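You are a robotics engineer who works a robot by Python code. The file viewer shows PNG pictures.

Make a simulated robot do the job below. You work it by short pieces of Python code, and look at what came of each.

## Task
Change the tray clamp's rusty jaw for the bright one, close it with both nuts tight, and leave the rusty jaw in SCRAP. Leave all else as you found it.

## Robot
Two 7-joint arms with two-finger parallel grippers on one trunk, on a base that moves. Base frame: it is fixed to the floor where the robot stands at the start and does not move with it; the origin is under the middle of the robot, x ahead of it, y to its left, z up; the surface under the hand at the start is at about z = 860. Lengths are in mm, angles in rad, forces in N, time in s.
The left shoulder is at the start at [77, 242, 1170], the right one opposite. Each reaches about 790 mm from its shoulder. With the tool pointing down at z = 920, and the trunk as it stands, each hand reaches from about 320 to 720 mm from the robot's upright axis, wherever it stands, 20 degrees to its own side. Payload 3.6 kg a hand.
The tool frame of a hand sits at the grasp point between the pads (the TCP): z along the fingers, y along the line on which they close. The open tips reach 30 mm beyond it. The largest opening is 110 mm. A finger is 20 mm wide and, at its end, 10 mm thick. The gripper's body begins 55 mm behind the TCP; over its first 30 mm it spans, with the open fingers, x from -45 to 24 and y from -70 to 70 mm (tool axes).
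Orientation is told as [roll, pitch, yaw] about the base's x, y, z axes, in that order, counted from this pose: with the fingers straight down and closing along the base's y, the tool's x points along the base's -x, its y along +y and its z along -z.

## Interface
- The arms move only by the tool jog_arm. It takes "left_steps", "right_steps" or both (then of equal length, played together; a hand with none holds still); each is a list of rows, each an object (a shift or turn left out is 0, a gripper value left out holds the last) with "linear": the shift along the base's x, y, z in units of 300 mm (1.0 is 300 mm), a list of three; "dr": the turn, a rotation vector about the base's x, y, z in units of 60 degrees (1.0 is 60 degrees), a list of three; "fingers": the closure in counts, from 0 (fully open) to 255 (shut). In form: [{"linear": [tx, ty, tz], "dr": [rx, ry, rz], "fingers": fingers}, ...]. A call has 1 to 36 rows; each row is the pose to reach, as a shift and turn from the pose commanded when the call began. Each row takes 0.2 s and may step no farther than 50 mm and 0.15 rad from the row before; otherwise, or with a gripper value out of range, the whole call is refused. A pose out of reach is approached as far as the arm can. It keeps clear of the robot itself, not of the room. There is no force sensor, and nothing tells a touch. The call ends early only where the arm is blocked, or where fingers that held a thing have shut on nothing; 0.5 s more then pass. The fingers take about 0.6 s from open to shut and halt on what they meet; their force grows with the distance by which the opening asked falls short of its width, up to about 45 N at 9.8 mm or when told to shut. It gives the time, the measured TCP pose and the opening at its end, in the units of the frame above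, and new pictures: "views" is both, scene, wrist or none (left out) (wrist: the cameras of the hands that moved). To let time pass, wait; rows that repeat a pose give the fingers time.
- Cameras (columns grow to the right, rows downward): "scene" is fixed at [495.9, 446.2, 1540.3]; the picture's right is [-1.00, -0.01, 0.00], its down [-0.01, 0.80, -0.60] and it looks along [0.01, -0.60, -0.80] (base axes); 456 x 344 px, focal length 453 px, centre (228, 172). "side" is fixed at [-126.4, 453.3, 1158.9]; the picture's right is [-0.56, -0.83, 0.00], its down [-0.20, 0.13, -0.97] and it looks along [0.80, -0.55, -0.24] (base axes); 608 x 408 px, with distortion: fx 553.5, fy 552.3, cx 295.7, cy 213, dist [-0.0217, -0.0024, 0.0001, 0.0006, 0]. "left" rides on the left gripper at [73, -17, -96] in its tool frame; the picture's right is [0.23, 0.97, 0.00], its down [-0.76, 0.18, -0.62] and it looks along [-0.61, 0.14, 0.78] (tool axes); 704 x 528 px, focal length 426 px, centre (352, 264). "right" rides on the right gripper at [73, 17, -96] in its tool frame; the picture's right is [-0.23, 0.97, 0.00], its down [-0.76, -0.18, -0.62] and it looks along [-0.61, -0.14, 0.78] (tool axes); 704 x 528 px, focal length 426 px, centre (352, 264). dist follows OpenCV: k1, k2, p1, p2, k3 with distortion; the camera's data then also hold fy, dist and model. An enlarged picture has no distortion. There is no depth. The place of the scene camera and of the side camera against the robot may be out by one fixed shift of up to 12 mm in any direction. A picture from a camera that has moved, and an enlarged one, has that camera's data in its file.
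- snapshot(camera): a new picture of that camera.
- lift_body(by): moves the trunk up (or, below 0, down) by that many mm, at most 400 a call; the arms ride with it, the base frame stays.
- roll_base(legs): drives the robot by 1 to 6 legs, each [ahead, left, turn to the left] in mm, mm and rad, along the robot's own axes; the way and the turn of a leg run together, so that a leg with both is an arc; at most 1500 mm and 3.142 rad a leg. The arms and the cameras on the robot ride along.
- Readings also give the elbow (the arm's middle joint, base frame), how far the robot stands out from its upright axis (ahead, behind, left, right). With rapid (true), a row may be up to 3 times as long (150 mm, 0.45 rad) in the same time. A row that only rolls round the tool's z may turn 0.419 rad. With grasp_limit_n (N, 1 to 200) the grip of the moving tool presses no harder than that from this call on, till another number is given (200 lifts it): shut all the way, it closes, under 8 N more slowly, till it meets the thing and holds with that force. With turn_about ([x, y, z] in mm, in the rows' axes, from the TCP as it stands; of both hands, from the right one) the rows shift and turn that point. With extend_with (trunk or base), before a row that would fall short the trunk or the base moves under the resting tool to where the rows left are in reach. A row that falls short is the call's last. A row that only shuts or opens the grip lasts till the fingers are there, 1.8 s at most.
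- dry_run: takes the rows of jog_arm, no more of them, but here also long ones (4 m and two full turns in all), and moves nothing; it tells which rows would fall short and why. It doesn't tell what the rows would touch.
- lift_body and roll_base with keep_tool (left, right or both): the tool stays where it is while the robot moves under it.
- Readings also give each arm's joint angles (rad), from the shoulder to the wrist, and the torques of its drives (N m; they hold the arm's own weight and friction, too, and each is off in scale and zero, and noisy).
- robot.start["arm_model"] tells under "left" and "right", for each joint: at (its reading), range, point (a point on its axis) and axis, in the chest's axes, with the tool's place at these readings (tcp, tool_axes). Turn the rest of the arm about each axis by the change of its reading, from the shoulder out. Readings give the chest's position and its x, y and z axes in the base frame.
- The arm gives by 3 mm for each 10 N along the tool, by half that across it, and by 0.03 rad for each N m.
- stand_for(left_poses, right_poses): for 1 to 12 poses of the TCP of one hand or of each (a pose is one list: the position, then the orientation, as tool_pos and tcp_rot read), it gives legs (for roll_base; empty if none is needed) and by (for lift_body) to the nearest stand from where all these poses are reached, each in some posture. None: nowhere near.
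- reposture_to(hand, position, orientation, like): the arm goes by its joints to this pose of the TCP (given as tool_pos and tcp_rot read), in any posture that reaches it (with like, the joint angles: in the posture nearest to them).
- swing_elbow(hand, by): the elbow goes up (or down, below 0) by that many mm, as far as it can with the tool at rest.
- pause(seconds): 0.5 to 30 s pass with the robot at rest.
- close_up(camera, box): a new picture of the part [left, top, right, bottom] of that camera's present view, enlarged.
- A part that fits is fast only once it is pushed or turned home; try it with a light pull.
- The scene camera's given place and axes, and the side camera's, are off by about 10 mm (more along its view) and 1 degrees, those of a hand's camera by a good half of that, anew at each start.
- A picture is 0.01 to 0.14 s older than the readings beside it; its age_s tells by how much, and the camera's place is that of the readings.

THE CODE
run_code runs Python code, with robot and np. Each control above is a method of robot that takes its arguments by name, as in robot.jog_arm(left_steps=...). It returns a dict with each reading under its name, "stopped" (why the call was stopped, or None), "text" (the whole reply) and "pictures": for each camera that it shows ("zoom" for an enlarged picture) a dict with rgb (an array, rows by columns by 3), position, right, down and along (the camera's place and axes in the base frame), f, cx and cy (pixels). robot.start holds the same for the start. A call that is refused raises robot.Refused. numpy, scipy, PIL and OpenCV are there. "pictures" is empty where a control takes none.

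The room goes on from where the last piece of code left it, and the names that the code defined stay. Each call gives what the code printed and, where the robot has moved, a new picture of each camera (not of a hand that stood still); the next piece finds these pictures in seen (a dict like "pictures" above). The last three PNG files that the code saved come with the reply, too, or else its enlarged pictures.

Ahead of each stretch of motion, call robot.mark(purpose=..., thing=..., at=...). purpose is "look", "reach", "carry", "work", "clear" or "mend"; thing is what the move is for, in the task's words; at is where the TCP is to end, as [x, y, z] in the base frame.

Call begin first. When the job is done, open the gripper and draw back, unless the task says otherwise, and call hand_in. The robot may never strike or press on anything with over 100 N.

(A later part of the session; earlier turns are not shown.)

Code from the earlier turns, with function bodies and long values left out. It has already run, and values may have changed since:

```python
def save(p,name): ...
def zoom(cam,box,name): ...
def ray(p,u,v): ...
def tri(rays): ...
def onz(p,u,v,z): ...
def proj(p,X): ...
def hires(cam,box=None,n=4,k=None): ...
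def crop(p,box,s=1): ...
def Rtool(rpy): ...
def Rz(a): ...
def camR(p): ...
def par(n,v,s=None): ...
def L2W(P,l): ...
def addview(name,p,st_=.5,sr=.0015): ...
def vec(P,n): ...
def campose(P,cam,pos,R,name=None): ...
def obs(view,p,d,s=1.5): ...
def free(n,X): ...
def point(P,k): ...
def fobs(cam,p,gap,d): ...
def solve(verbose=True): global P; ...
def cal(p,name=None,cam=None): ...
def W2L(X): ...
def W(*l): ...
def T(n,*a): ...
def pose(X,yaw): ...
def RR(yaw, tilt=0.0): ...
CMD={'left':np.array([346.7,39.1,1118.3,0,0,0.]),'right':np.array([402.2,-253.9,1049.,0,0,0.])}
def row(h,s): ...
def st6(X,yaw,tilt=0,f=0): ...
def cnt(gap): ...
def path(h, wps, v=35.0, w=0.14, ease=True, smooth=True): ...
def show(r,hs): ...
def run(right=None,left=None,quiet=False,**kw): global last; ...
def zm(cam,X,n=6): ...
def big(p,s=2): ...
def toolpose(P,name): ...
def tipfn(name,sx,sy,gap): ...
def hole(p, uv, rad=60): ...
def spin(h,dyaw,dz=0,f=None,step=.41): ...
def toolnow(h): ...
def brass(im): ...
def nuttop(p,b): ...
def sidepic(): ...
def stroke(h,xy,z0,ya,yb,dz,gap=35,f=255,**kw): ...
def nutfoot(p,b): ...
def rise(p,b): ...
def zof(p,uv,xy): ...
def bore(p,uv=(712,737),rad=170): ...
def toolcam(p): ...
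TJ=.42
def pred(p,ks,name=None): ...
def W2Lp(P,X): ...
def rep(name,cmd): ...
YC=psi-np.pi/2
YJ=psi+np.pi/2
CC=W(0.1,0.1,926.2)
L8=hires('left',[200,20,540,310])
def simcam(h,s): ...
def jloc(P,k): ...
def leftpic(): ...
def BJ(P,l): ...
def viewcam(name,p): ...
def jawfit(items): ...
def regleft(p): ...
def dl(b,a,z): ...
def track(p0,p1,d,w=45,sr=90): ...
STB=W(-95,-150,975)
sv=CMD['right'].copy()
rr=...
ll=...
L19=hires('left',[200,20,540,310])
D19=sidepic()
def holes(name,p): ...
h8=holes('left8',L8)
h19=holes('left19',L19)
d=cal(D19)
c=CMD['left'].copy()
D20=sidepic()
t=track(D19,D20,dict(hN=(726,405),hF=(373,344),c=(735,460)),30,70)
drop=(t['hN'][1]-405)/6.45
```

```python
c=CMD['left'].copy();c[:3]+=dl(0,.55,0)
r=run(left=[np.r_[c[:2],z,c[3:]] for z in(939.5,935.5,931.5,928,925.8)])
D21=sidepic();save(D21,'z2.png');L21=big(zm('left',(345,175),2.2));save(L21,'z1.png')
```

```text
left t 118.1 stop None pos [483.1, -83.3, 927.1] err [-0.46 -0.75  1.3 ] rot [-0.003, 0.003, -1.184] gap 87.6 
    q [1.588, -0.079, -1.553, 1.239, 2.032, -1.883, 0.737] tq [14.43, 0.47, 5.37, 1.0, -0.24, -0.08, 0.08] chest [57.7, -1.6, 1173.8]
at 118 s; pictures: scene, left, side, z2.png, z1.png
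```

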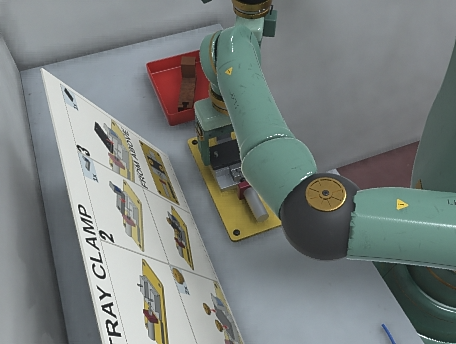

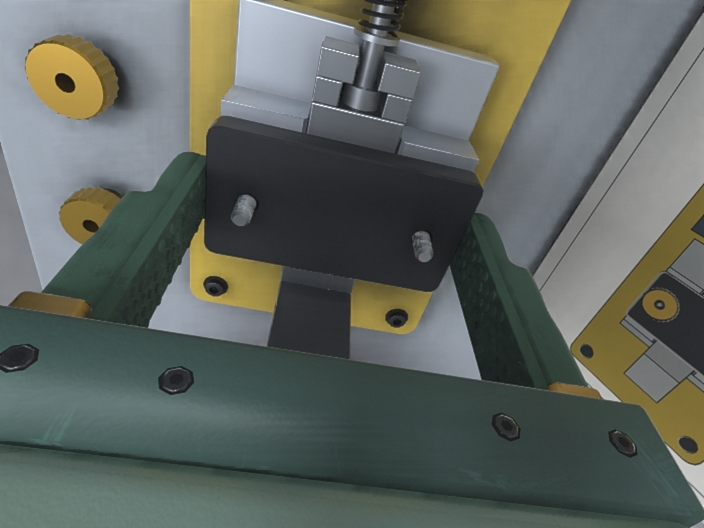

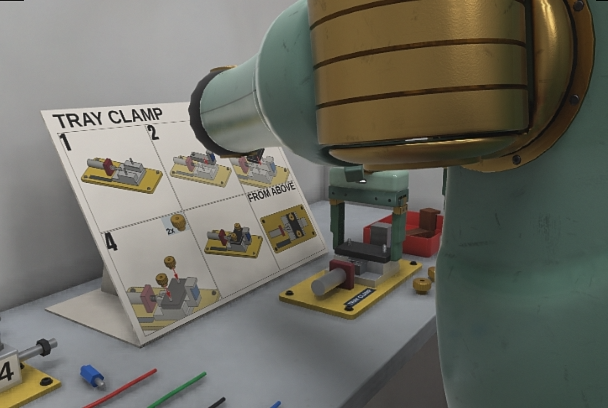

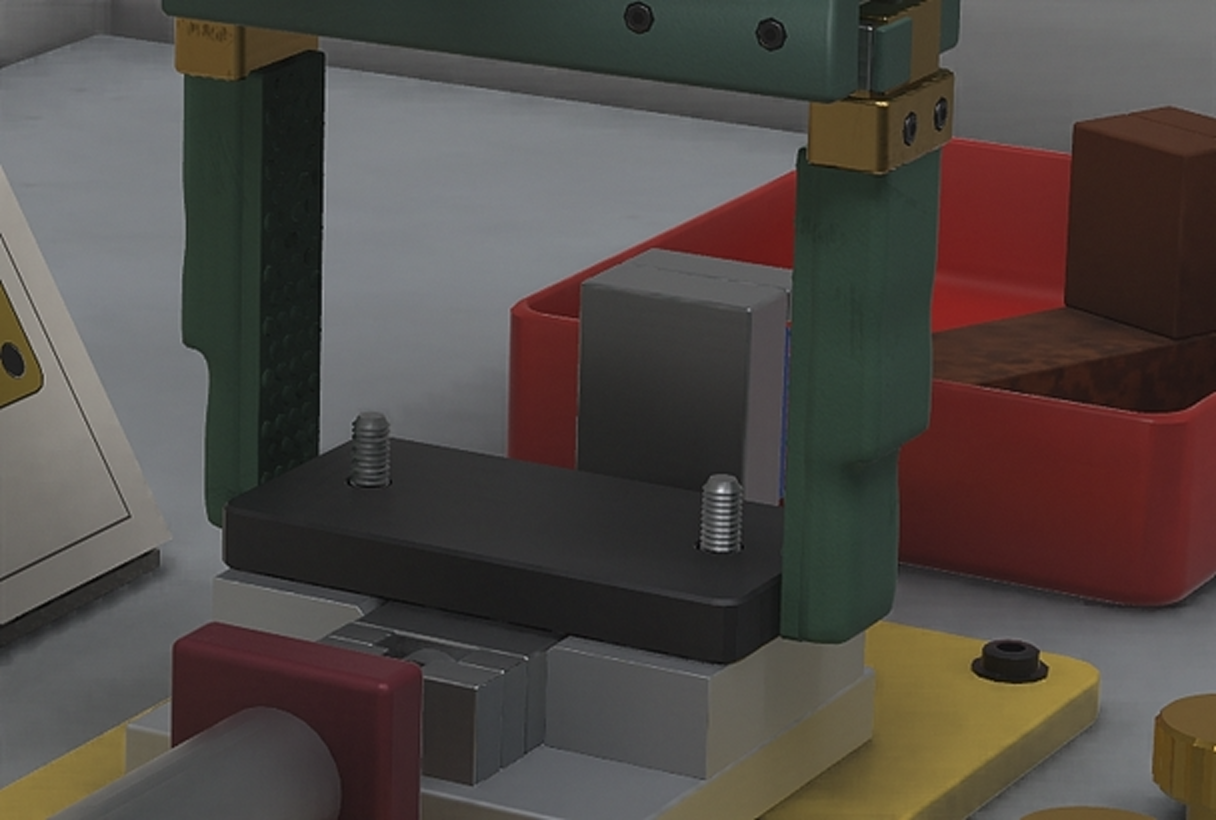

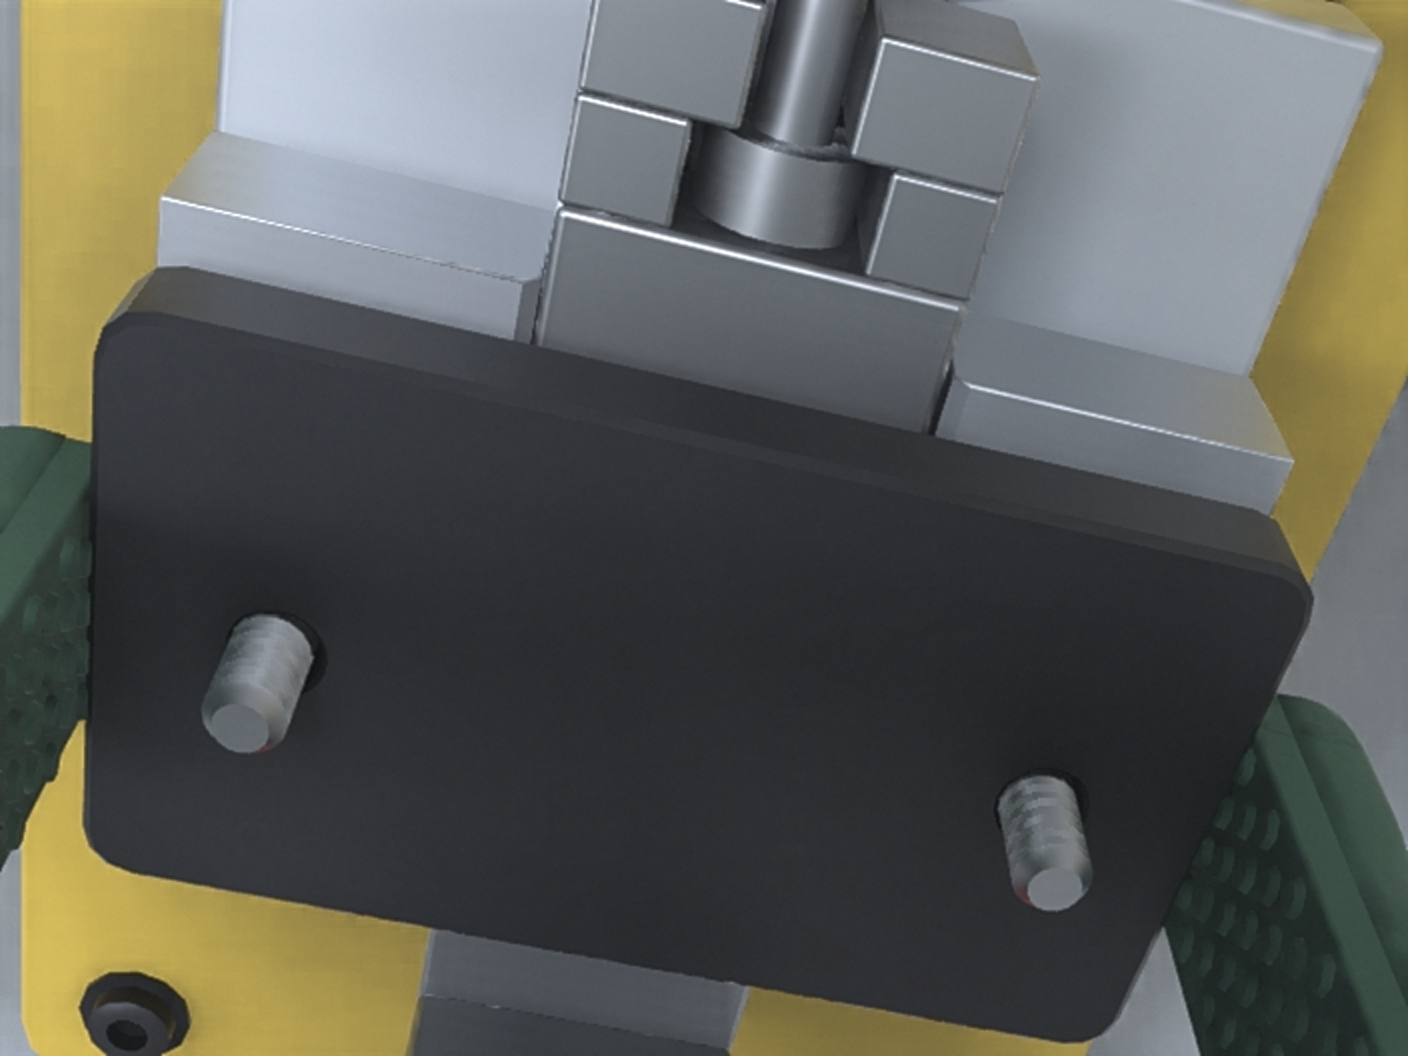

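```python
LH=np.array([345,55,1115.])
c=CMD['left'].copy();c[5]=cnt(100)
robot.mark(purpose='clear',thing='cover plate',at=LH.tolist())
sv=CMD['left'].copy();CMD['left']=c
ll=[c]+path('left',[st6(c[:3]+[0,0,45],YC,0,cnt(104)),st6(W(-10,40,1025),YC+.1,0,0),st6(LH,-.4,0,0)],v=28);CMD['left']=sv
PF=np.array([410.7,-159.8,896.0]);YP=3.5;g=cnt(40)
rr=[CMD['right'].copy()]*6+path('right',[st6(W(-96,-60,950),YP-.05,0,g),st6(PF+[0,0,28],YP,0,g),st6(PF+[0,0,4],YP,0,g)],v=22)+[st6(PF,YP,0,g)]
n=max(len(rr),len(ll))
print(len(rr),len(ll),robot.dry_run(right_steps=[row('right',x) for x in (rr+[rr[-1]]*9)[:n]],left_steps=[row('left',x) for x in (ll+[ll[-1]]*9)[:n]])['text'])
r=run(left=ll[:6])
robot.mark(purpose='reach',thing='far nut',at=PF.tolist())
r=run(rr[6:],ll[6:]);print(r['left_elbow'],r['right_elbow'])
def nutin(z=None,name='z1.png'):
    p=big(zm('right',(362,190),4));save(p,name);c,e=bore(p)
    if z is None: z=toolnow('right')[0][2]-P['nN_2']
    x=onz(toolcam(p),*c,z);print('bore',c,np.round(e,1),'tool',x);return x,p
x,p22=nutin()
save(big(zm('scene',[PF[0],PF[1],880],5),2),'z2.png')
```

```text
15 13 every row is in reach
left t 120.0 stop None pos [453.8, -45.0, 1029.1] err [-0.52  1.12  1.02] rot [0.001, -0.004, -1.059] gap 108.4 
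    q [1.838, 0.077, -1.543, 1.52, 2.316, -1.967, 1.033] tq [14.35, 1.65, 6.51, 0.07, -0.02, 0.0, 0.06] chest [57.9, -1.5, 1173.7]
right t 122.3 stop None pos [410.1, -161.4, 897.5] err [-0.6 -1.6  1.5] rot [0.0, -0.005, -2.779] gap 40.8 
    q [1.285, 0.735, -1.337, 2.086, 1.943, -2.051, -1.517] tq [11.61, 1.09, 7.12, 2.17, -0.13, 0.07, -0.02] chest [57.1, 0.5, 1174.2]
left t 122.3 stop None pos [343.4, 55.9, 1115.9] err [-1.6  0.9  0.9] rot [0.002, 0.002, -0.399] gap 108.4 
    q [2.241, 0.429, -1.611, 2.096, 2.625, -1.806, 1.805] tq [10.42, 0.35, 5.17, -3.1, 0.05, -0.09, 0.0] chest [57.1, 0.5, 1174.2]
[335.8, 344.0, 1315.2] [307.4, -429.6, 1069.0]
bore [689.97 748.76] [132.1 155.8] tool [-0.52 -0.83 17.94]
at 122 s; pictures: scene, right, left, side, z1.png, z2.png
```

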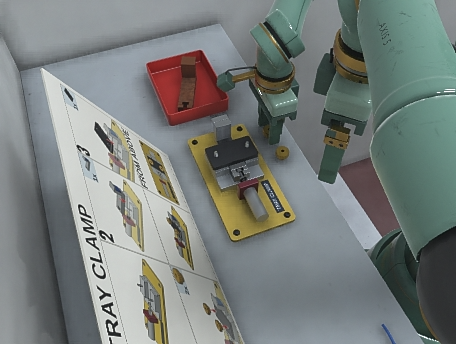

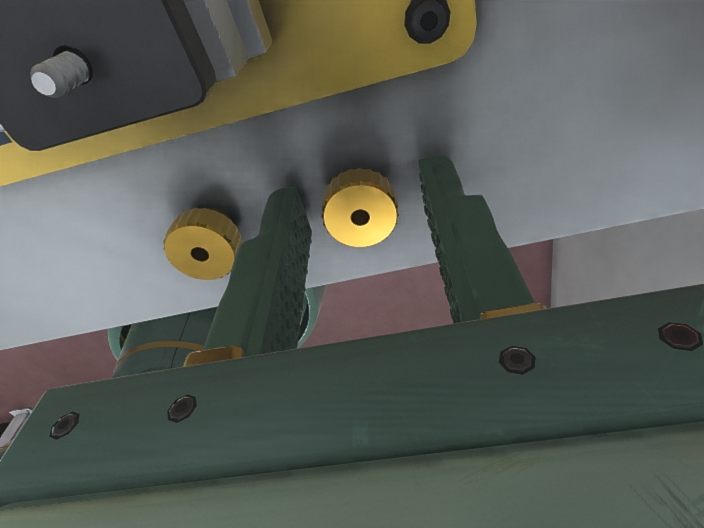

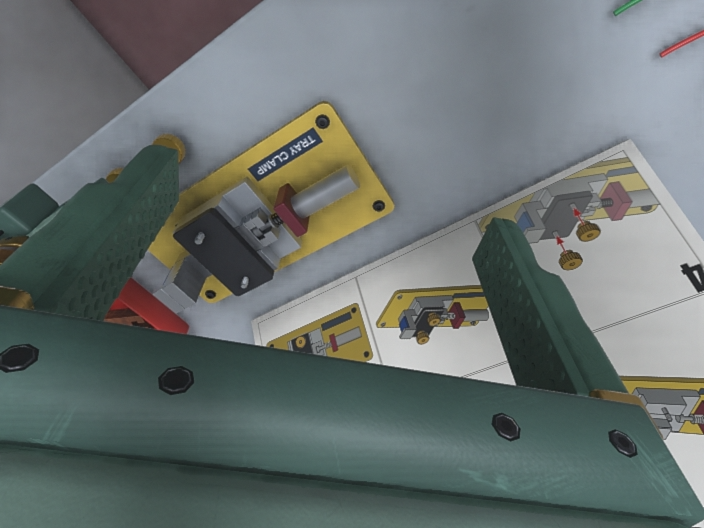

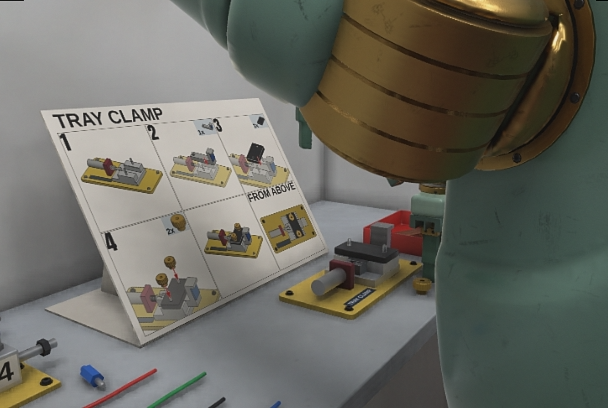

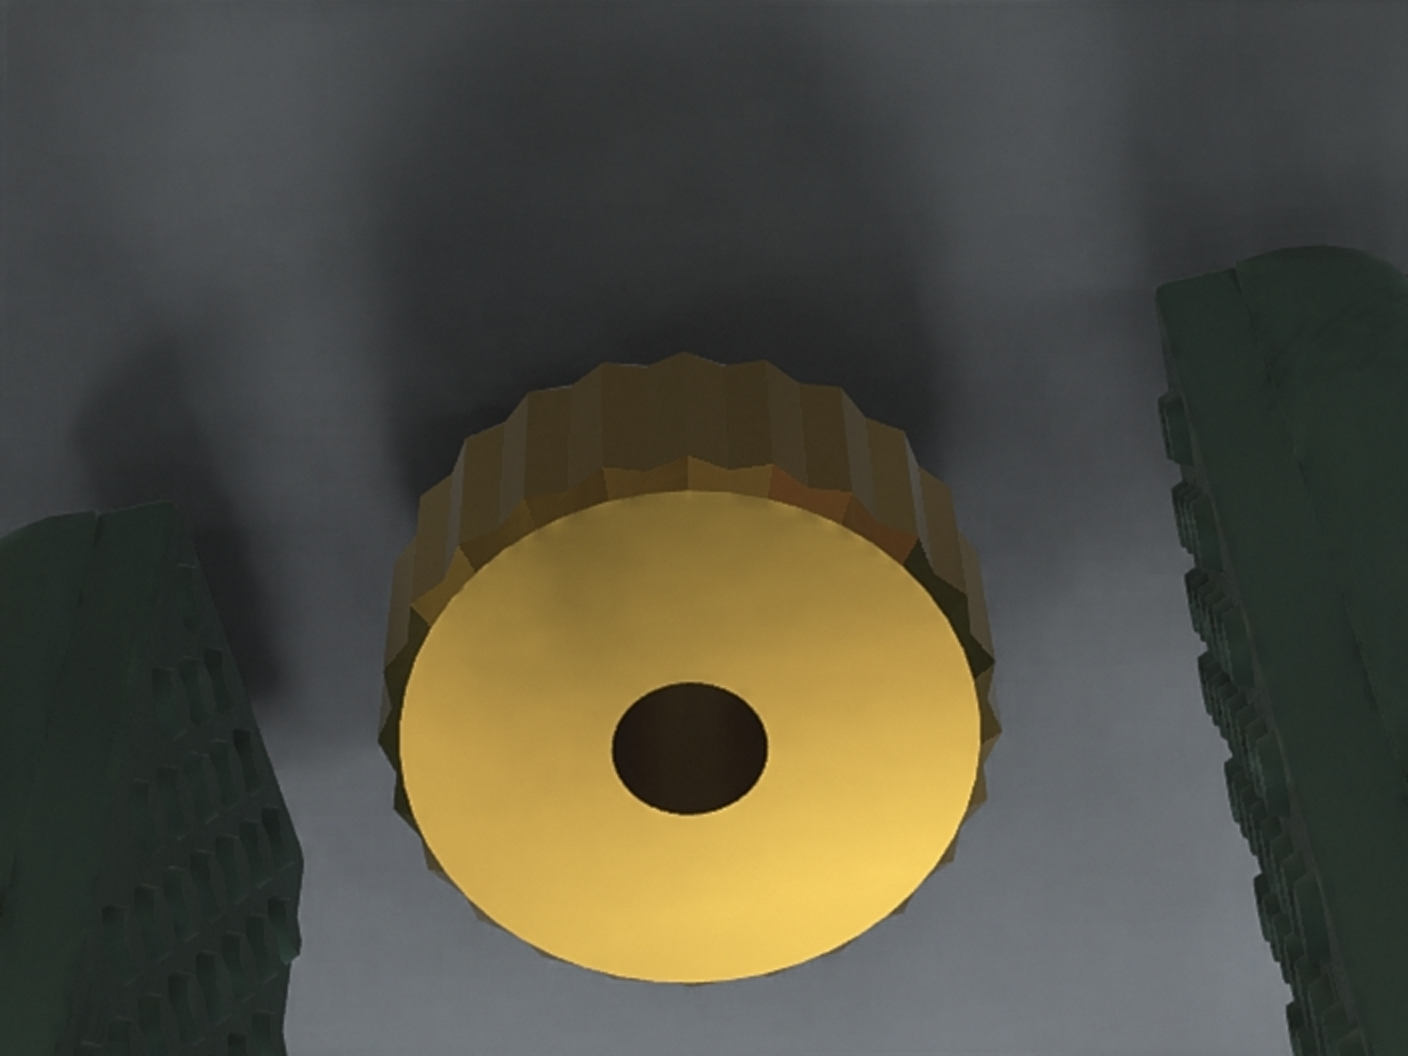

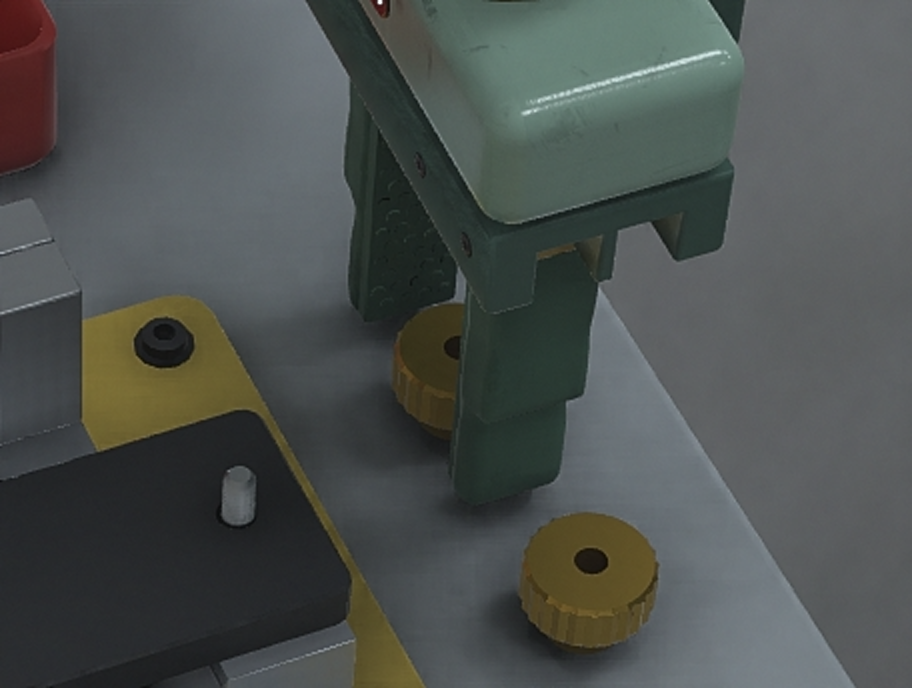

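```python
PF2=PF+[-.65,.65,0]
NF=np.array([511.0,-71.5,942.3])
robot.mark(purpose='carry',thing='far nut',at=(NF+[0,0,4]).tolist())
c=st6(PF2,YP,0,255);sv=CMD['right'].copy();CMD['right']=c
rows=[st6(PF2,YP,0,cnt(32)),c]+path('right',[st6(PF2+[0,0,25],YP+.1,0,255),st6(W(-78,-28,958),3.9,0,255),st6(W(-35,-4,970),4.25,0,255),st6(NF+[-6,-2,26],4.68,0,255),st6(NF+[0,0,17],4.7,0,255)],v=22)+[st6(NF+[0,0,12.8],4.7,0,255)];CMD['right']=sv
r=run(rows)
x,p23=nutin(17.9,'z0.png')
R23=hires('right',[130,0,520,290]);save(R23,'z1.png');pred(R23,['tN','gNL','bNL','bFL','gFL','sFR','nN','L1','L2'])
D23=sidepic();save(D23,'z2.png');C23=big(zm('scene',W(25,0,920),6),3);save(C23,'z3.png')
```

```text
right t 125.9 stop None pos [509.7, -70.9, 957.3] err [-1.3  0.6  2.2] rot [0.0, -0.001, -1.582] gap 24.8 
    q [1.36, 0.309, -1.136, 1.574, 2.1, -2.381, -2.674] tq [15.47, -0.45, 6.67, 2.72, 0.0, 0.04, 0.08] chest [57.2, 0.6, 1174.2]
bore [713.89 749.93] [132.6 156.9] tool [-0.78  0.12 17.9 ]
{'tN': [452.4, 1035.5], 'gNL': [232.1, 806.0], 'bNL': [96.7, 566.6], 'bFL': [674.4, 52.8], 'gFL': [839.7, 336.7], 'sFR': [1346.5, 915.9], 'nN': [69.1, 1023.3], 'L1': [63.2, 522.9], 'L2': [146.5, 446.7]}
at 126 s; pictures: scene, right, side, z1.png, z2.png, z3.png
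```

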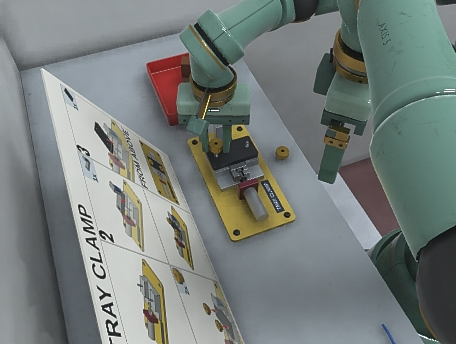

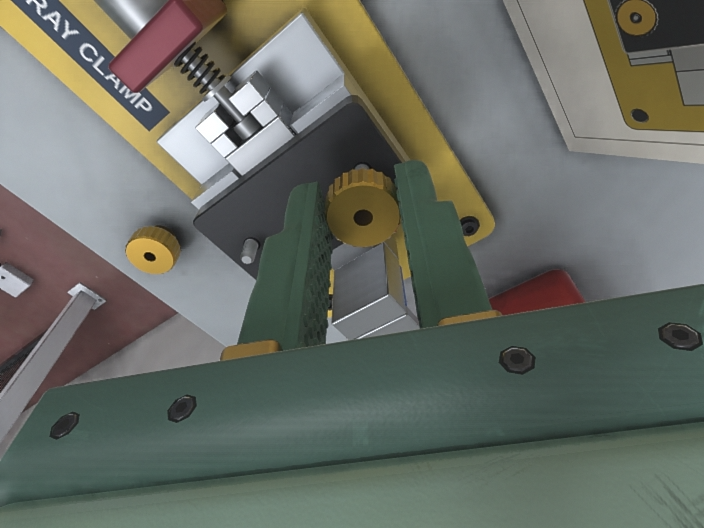

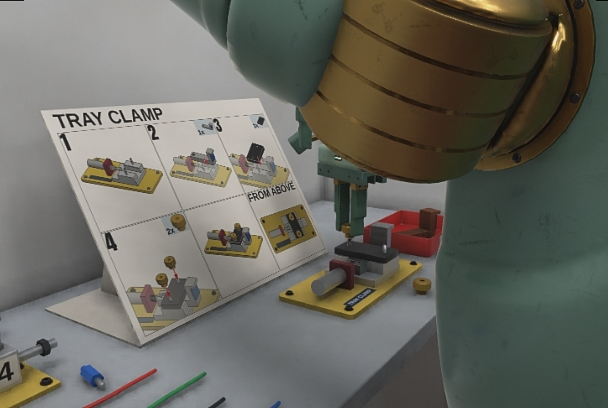

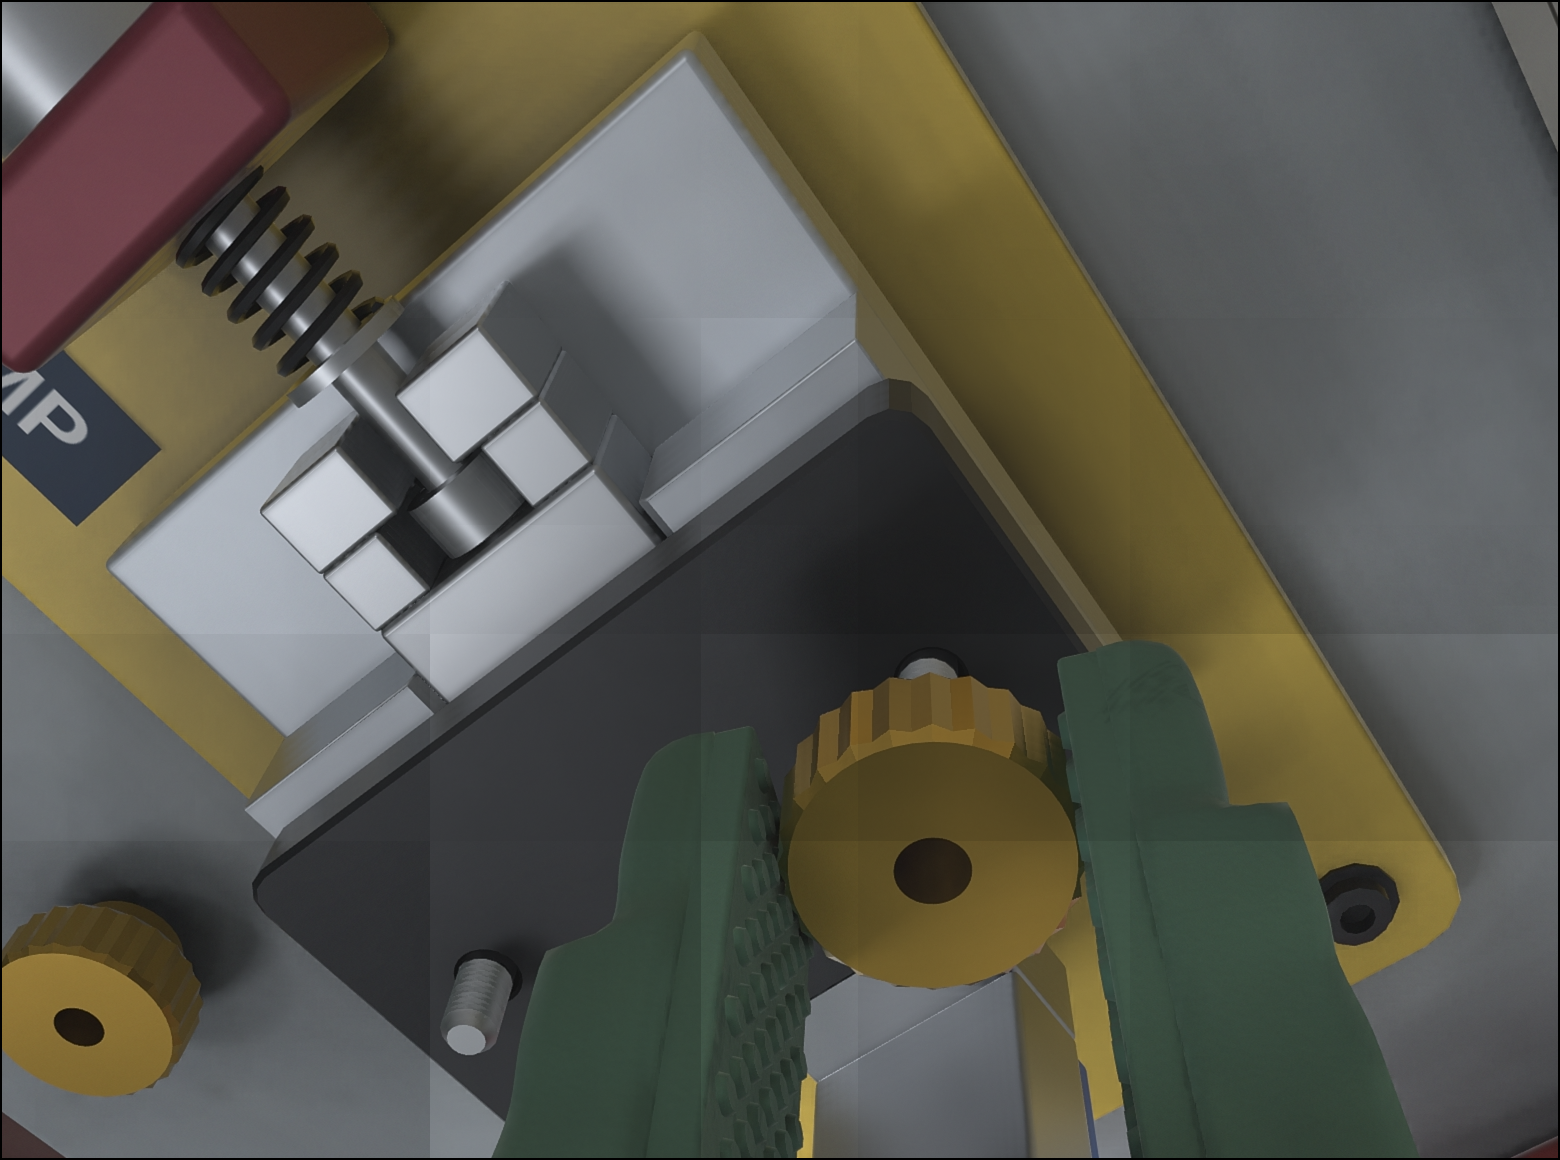

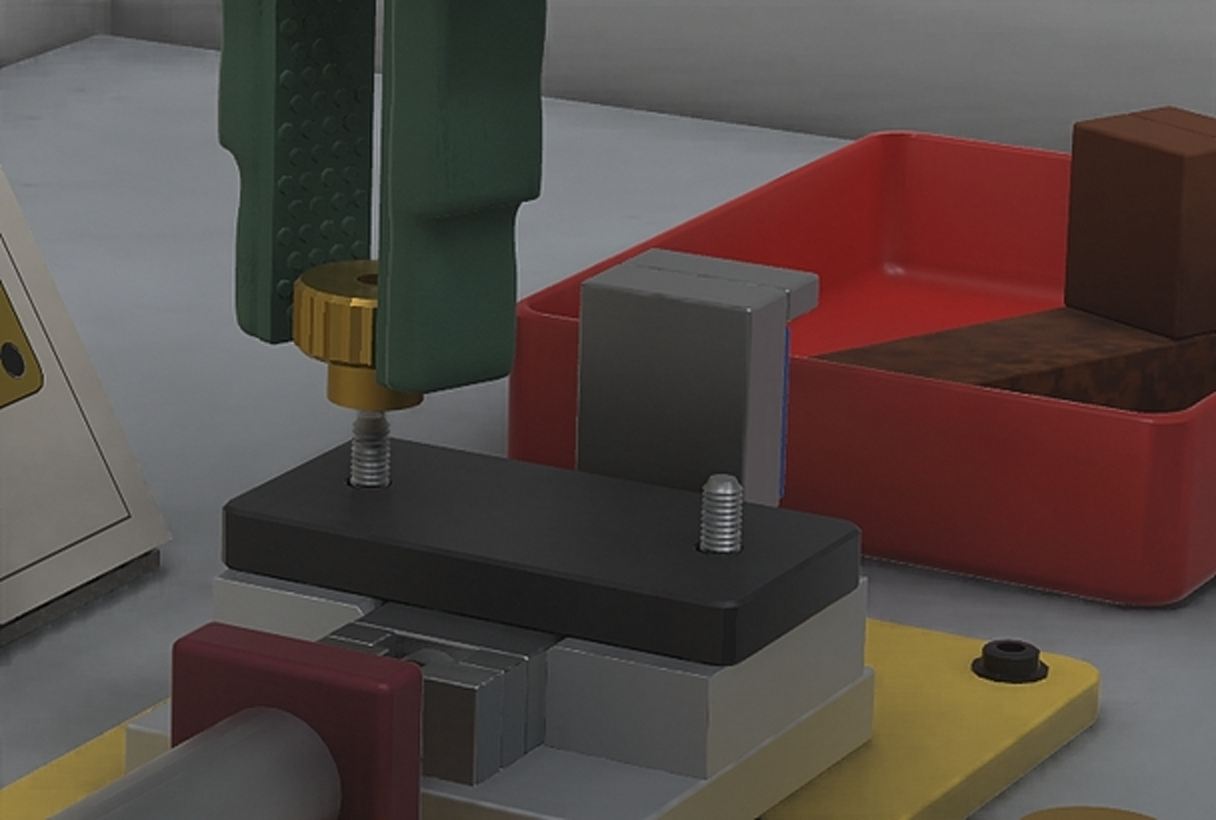

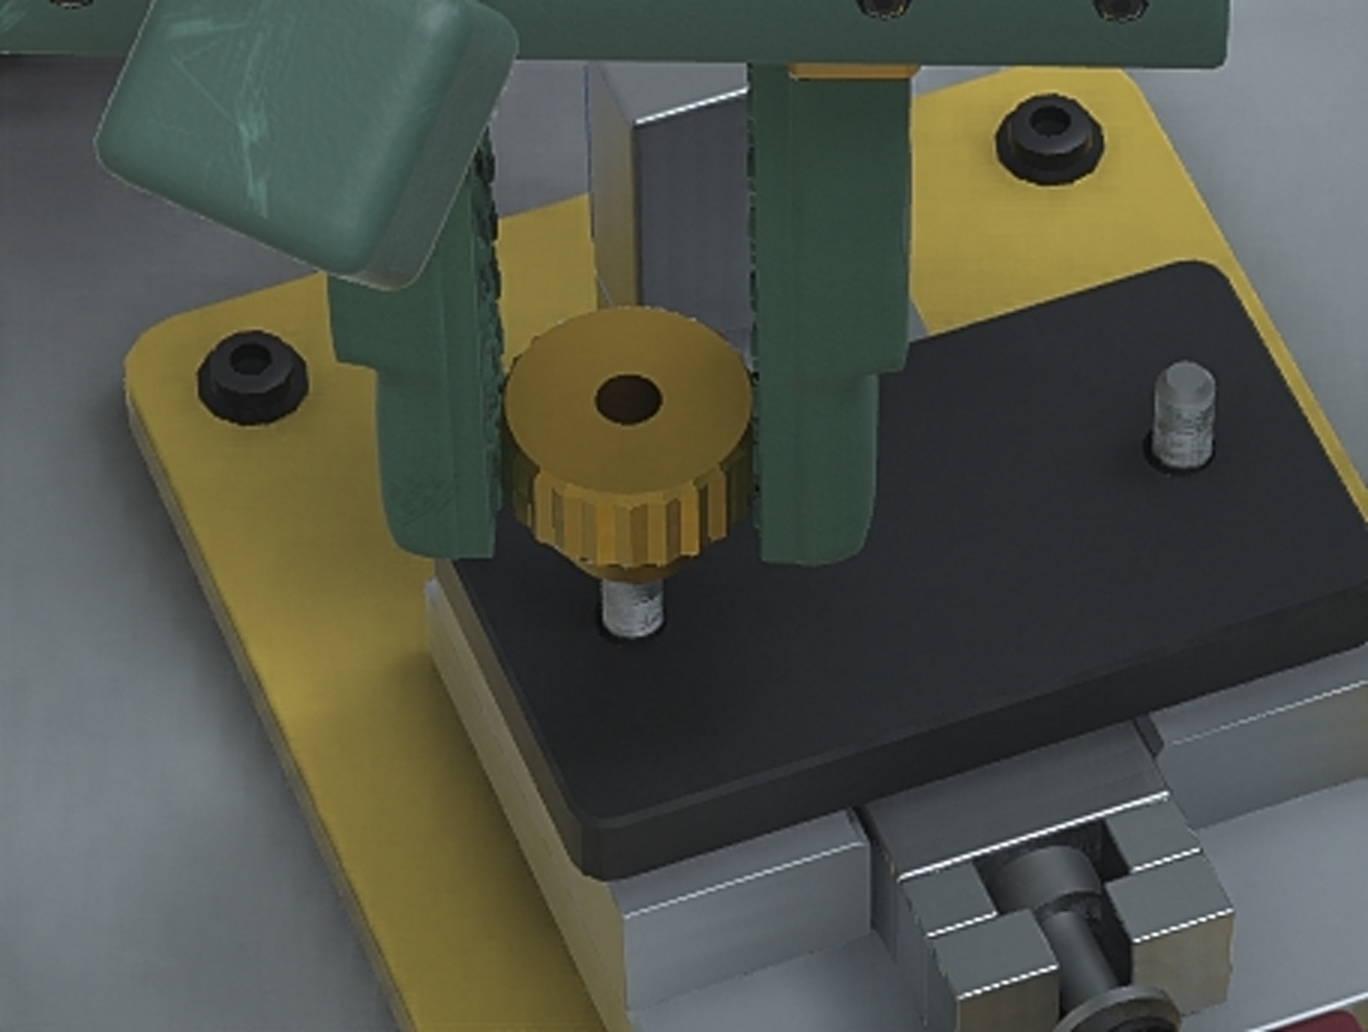

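```python
addview('right23',R23,.9,.002)
obs('right23',R23,dict(tN=(466.5,1039.5),gNL=(246,810),bNL=(109,568),bFL=(688,54),gFL=(855,341),sFR=(1357,919.5),nN=(79,1027),L1=(77,526),L2=(161,449)))
sd=solve(False);rep('right23',CMD['right'])
nt=T('nut top',(cal(R23,'right23'),933,871),(cal(D23),377,281),(cal(C23),629,399))
print('stud',point(P,'tF'),'off',nt-point(P,'tF'))
print('foot',onz(cal(D23),375.5,400.5,nt[2]-18.6)-point(P,'tF'),proj(cal(D23),point(P,'tF')))
o,Rt=toolpose(P,'right23');print('in tool',Rt.T@(nt-o))
```

```text
res side0 f1a [-1.8 -1.3]
  res side0 f2a [-3.3 -0.8]
  res right5 jtF [-3.2  0.5]
  res right5 jsF [-2.6  0. ]
  fres right 1 1 [-2.4  0.7]
  fres right 1 -1 [ 1.7 -0.6]
  fres right -1 -1 [ 1.7 -0.3]
  fres right 1 1 [-2.9  0.6]
cost 95.46928100986554 400
right23 tool [510.03 -71.15 956.96] local [ 29.81   0.65 956.96] true-cmd [-0.97  0.35  1.86] rot err [0.0005, 0.0007, 0.0011]
nut top [510.02 -72.31 938.52] local [ 29.36  -0.43 938.52] [0.0, 0.1, 0.2]
stud [510.28 -71.74 916.88] off [-0.26 -0.57 21.65]
foot [-2.01  0.78  3.05] [370.81 415.54]
in tool [-1.17  0.02 18.43]
at 126 s; pictures: none, as the robot has not moved
```

```python
c=CMD['right'].copy();c[:3]+=[.3,.65,-1.5]
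r=run([c]+[c+[0,0,-z,0,0,0] for z in(2,4,6.5,9)])
D24=sidepic();save(D24,'z2.png');print('height',rise(D24,30),toolnow('right')[0]-CMD['right'][:3])
x,p24=nutin(18.4,'z1.png')
```

```text
right t 127.2 stop None pos [510.2, -70.4, 946.5] err [-1.1   0.45  1.9 ] rot [0.0, 0.0, -1.582] gap 24.8 
    q [1.335, 0.305, -1.131, 1.569, 2.065, -2.372, -2.69] tq [12.85, -1.51, 4.98, 2.4, 0.24, 0.11, -0.05] chest [57.1, 0.6, 1174.3]
height 3.894415946097401 [-0.73  0.26  2.06]
bore [713.97 747.13] [132.9 156.7] tool [-0.97  0.08 18.4 ]
at 127 s; pictures: scene, right, side, z2.png, z1.png
```

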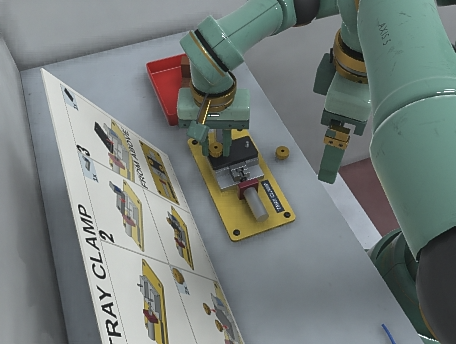

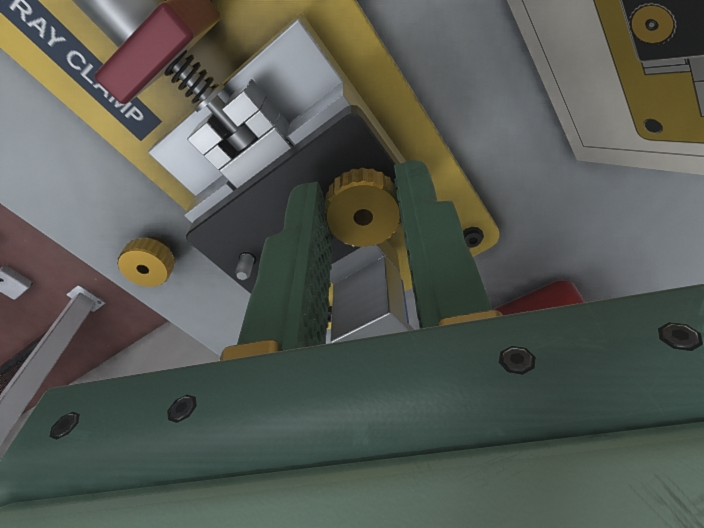

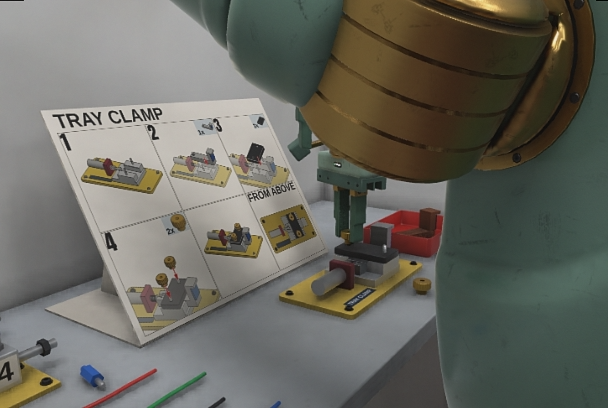

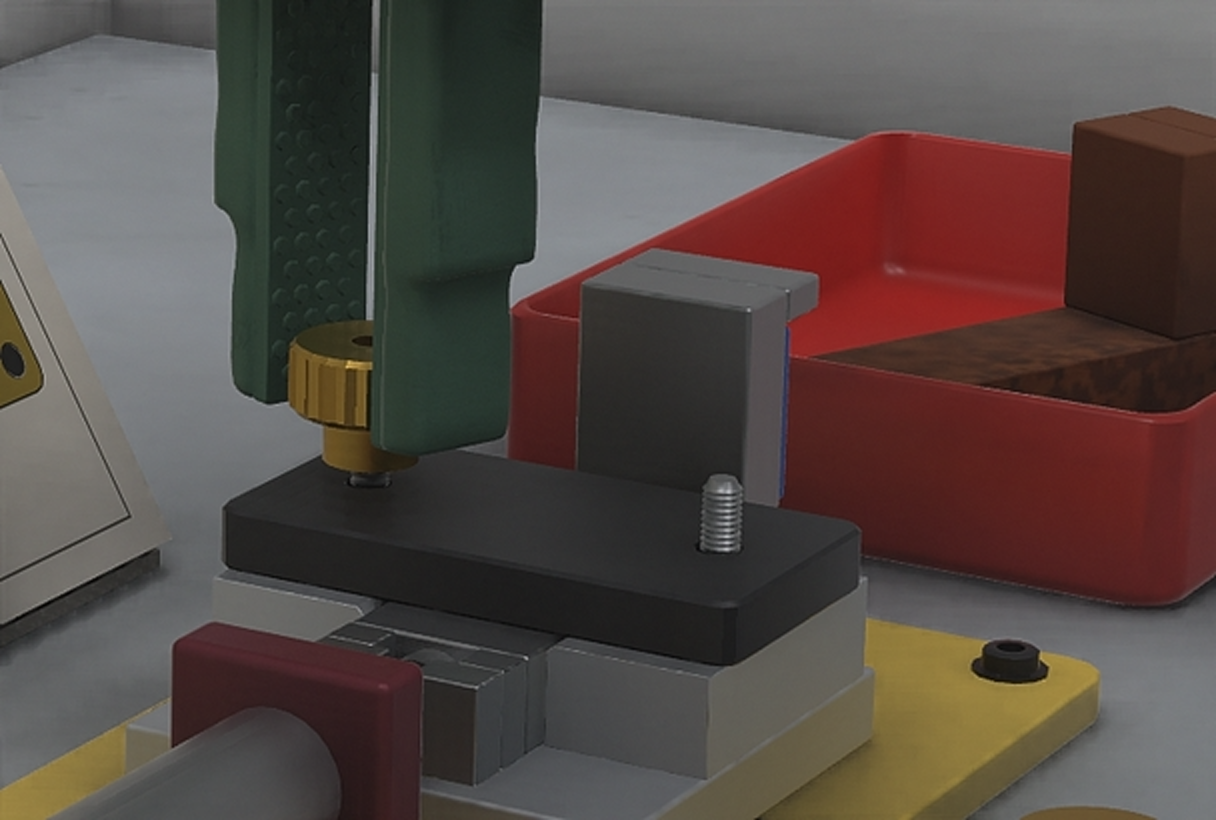

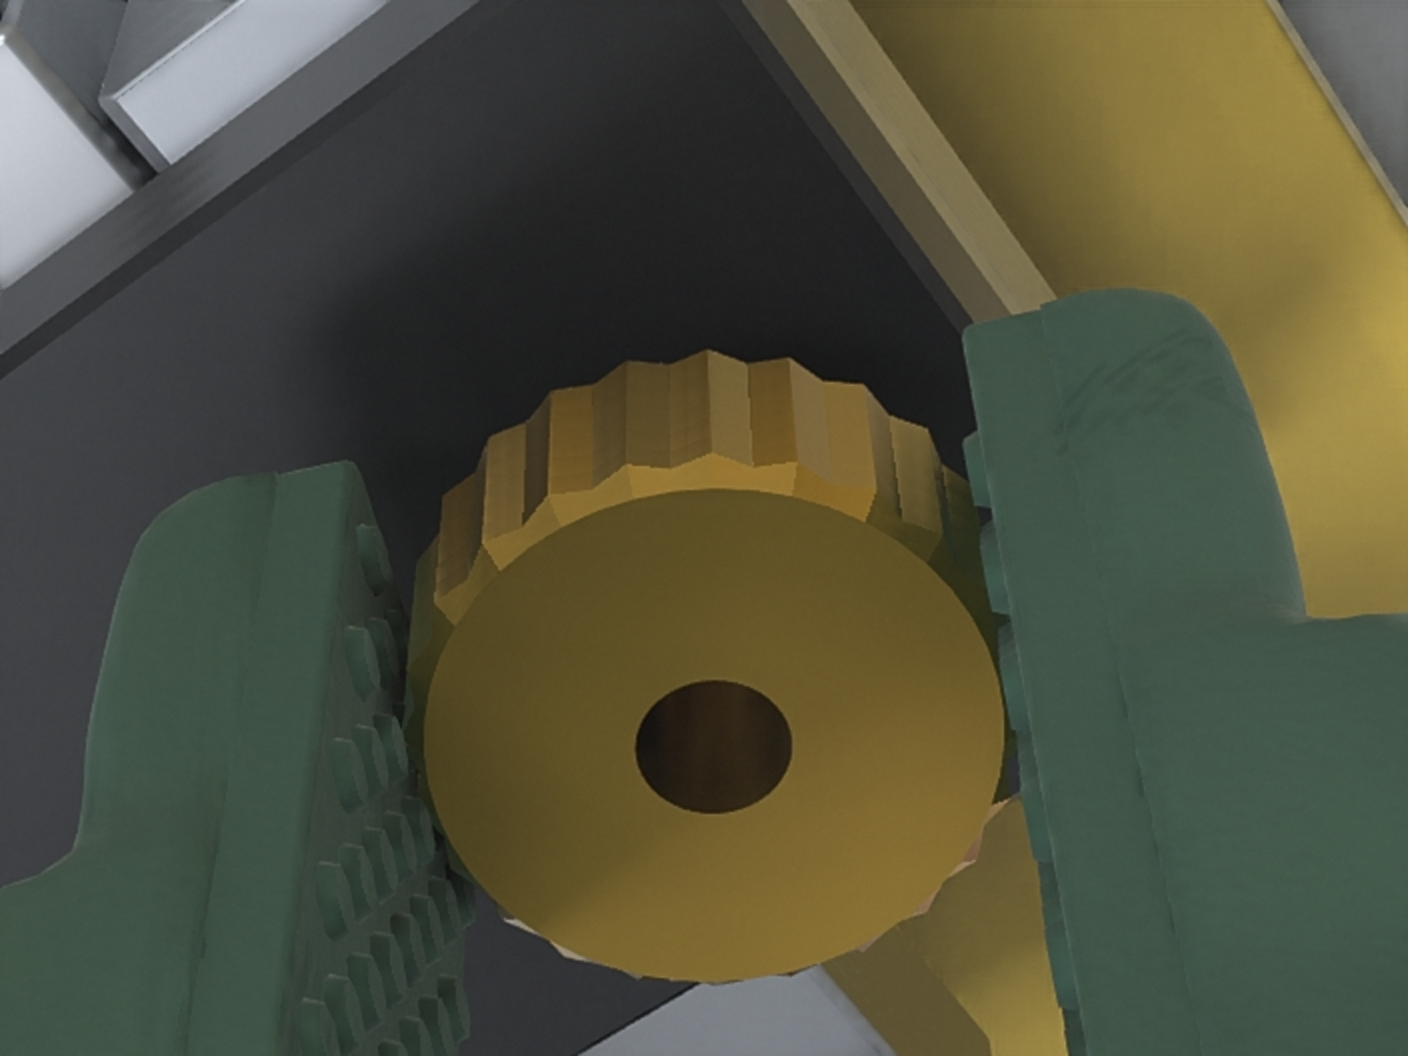

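```python
def first_turn(ex,yb,dz):
    c=CMD['right'].copy();tx=lambda y:np.array([-np.cos(y),-np.sin(y),0])
    ax=c[:3]+ex*tx(c[3]);n=int(np.ceil(abs(yb-c[3])/.41))
    rows=[st6(ax-ex*tx(y)+[0,0,dz*(k+1)/n],y,0,255) for k,y in enumerate(np.linspace(c[3],yb,n+1)[1:])]
    try: return run(rows)
    except robot.Refused as e:
        print('refused',e);return run(rows,rapid=True)
robot.mark(purpose='work',thing='far nut',at=NF.tolist())
r=first_turn(-1.0,-.9,-1.0)
D25=sidepic();save(D25,'z2.png');print('height',rise(D25,30),toolnow('right')[0]-CMD['right'][:3])
x,p25=nutin(18.4,'z1.png')
```

```text
right t 130.5 stop None pos [509.1, -71.2, 946.5] err [-1.57 -0.13  2.9 ] rot [0.0, 0.002, -0.906] gap 24.8 
    q [1.986, 0.3, -2.033, 1.573, 2.238, -1.417, 2.473] tq [15.02, 0.05, 5.68, -1.8, -0.21, -0.01, 0.07] chest [58.9, 1.5, 1172.6]
height 3.0019456251167465 [-0.64 -0.27  2.59]
bore [713.71 746.57] [133.2 156.6] tool [-0.94  0.07 18.4 ]
at 130 s; pictures: scene, right, side, z2.png, z1.png
```

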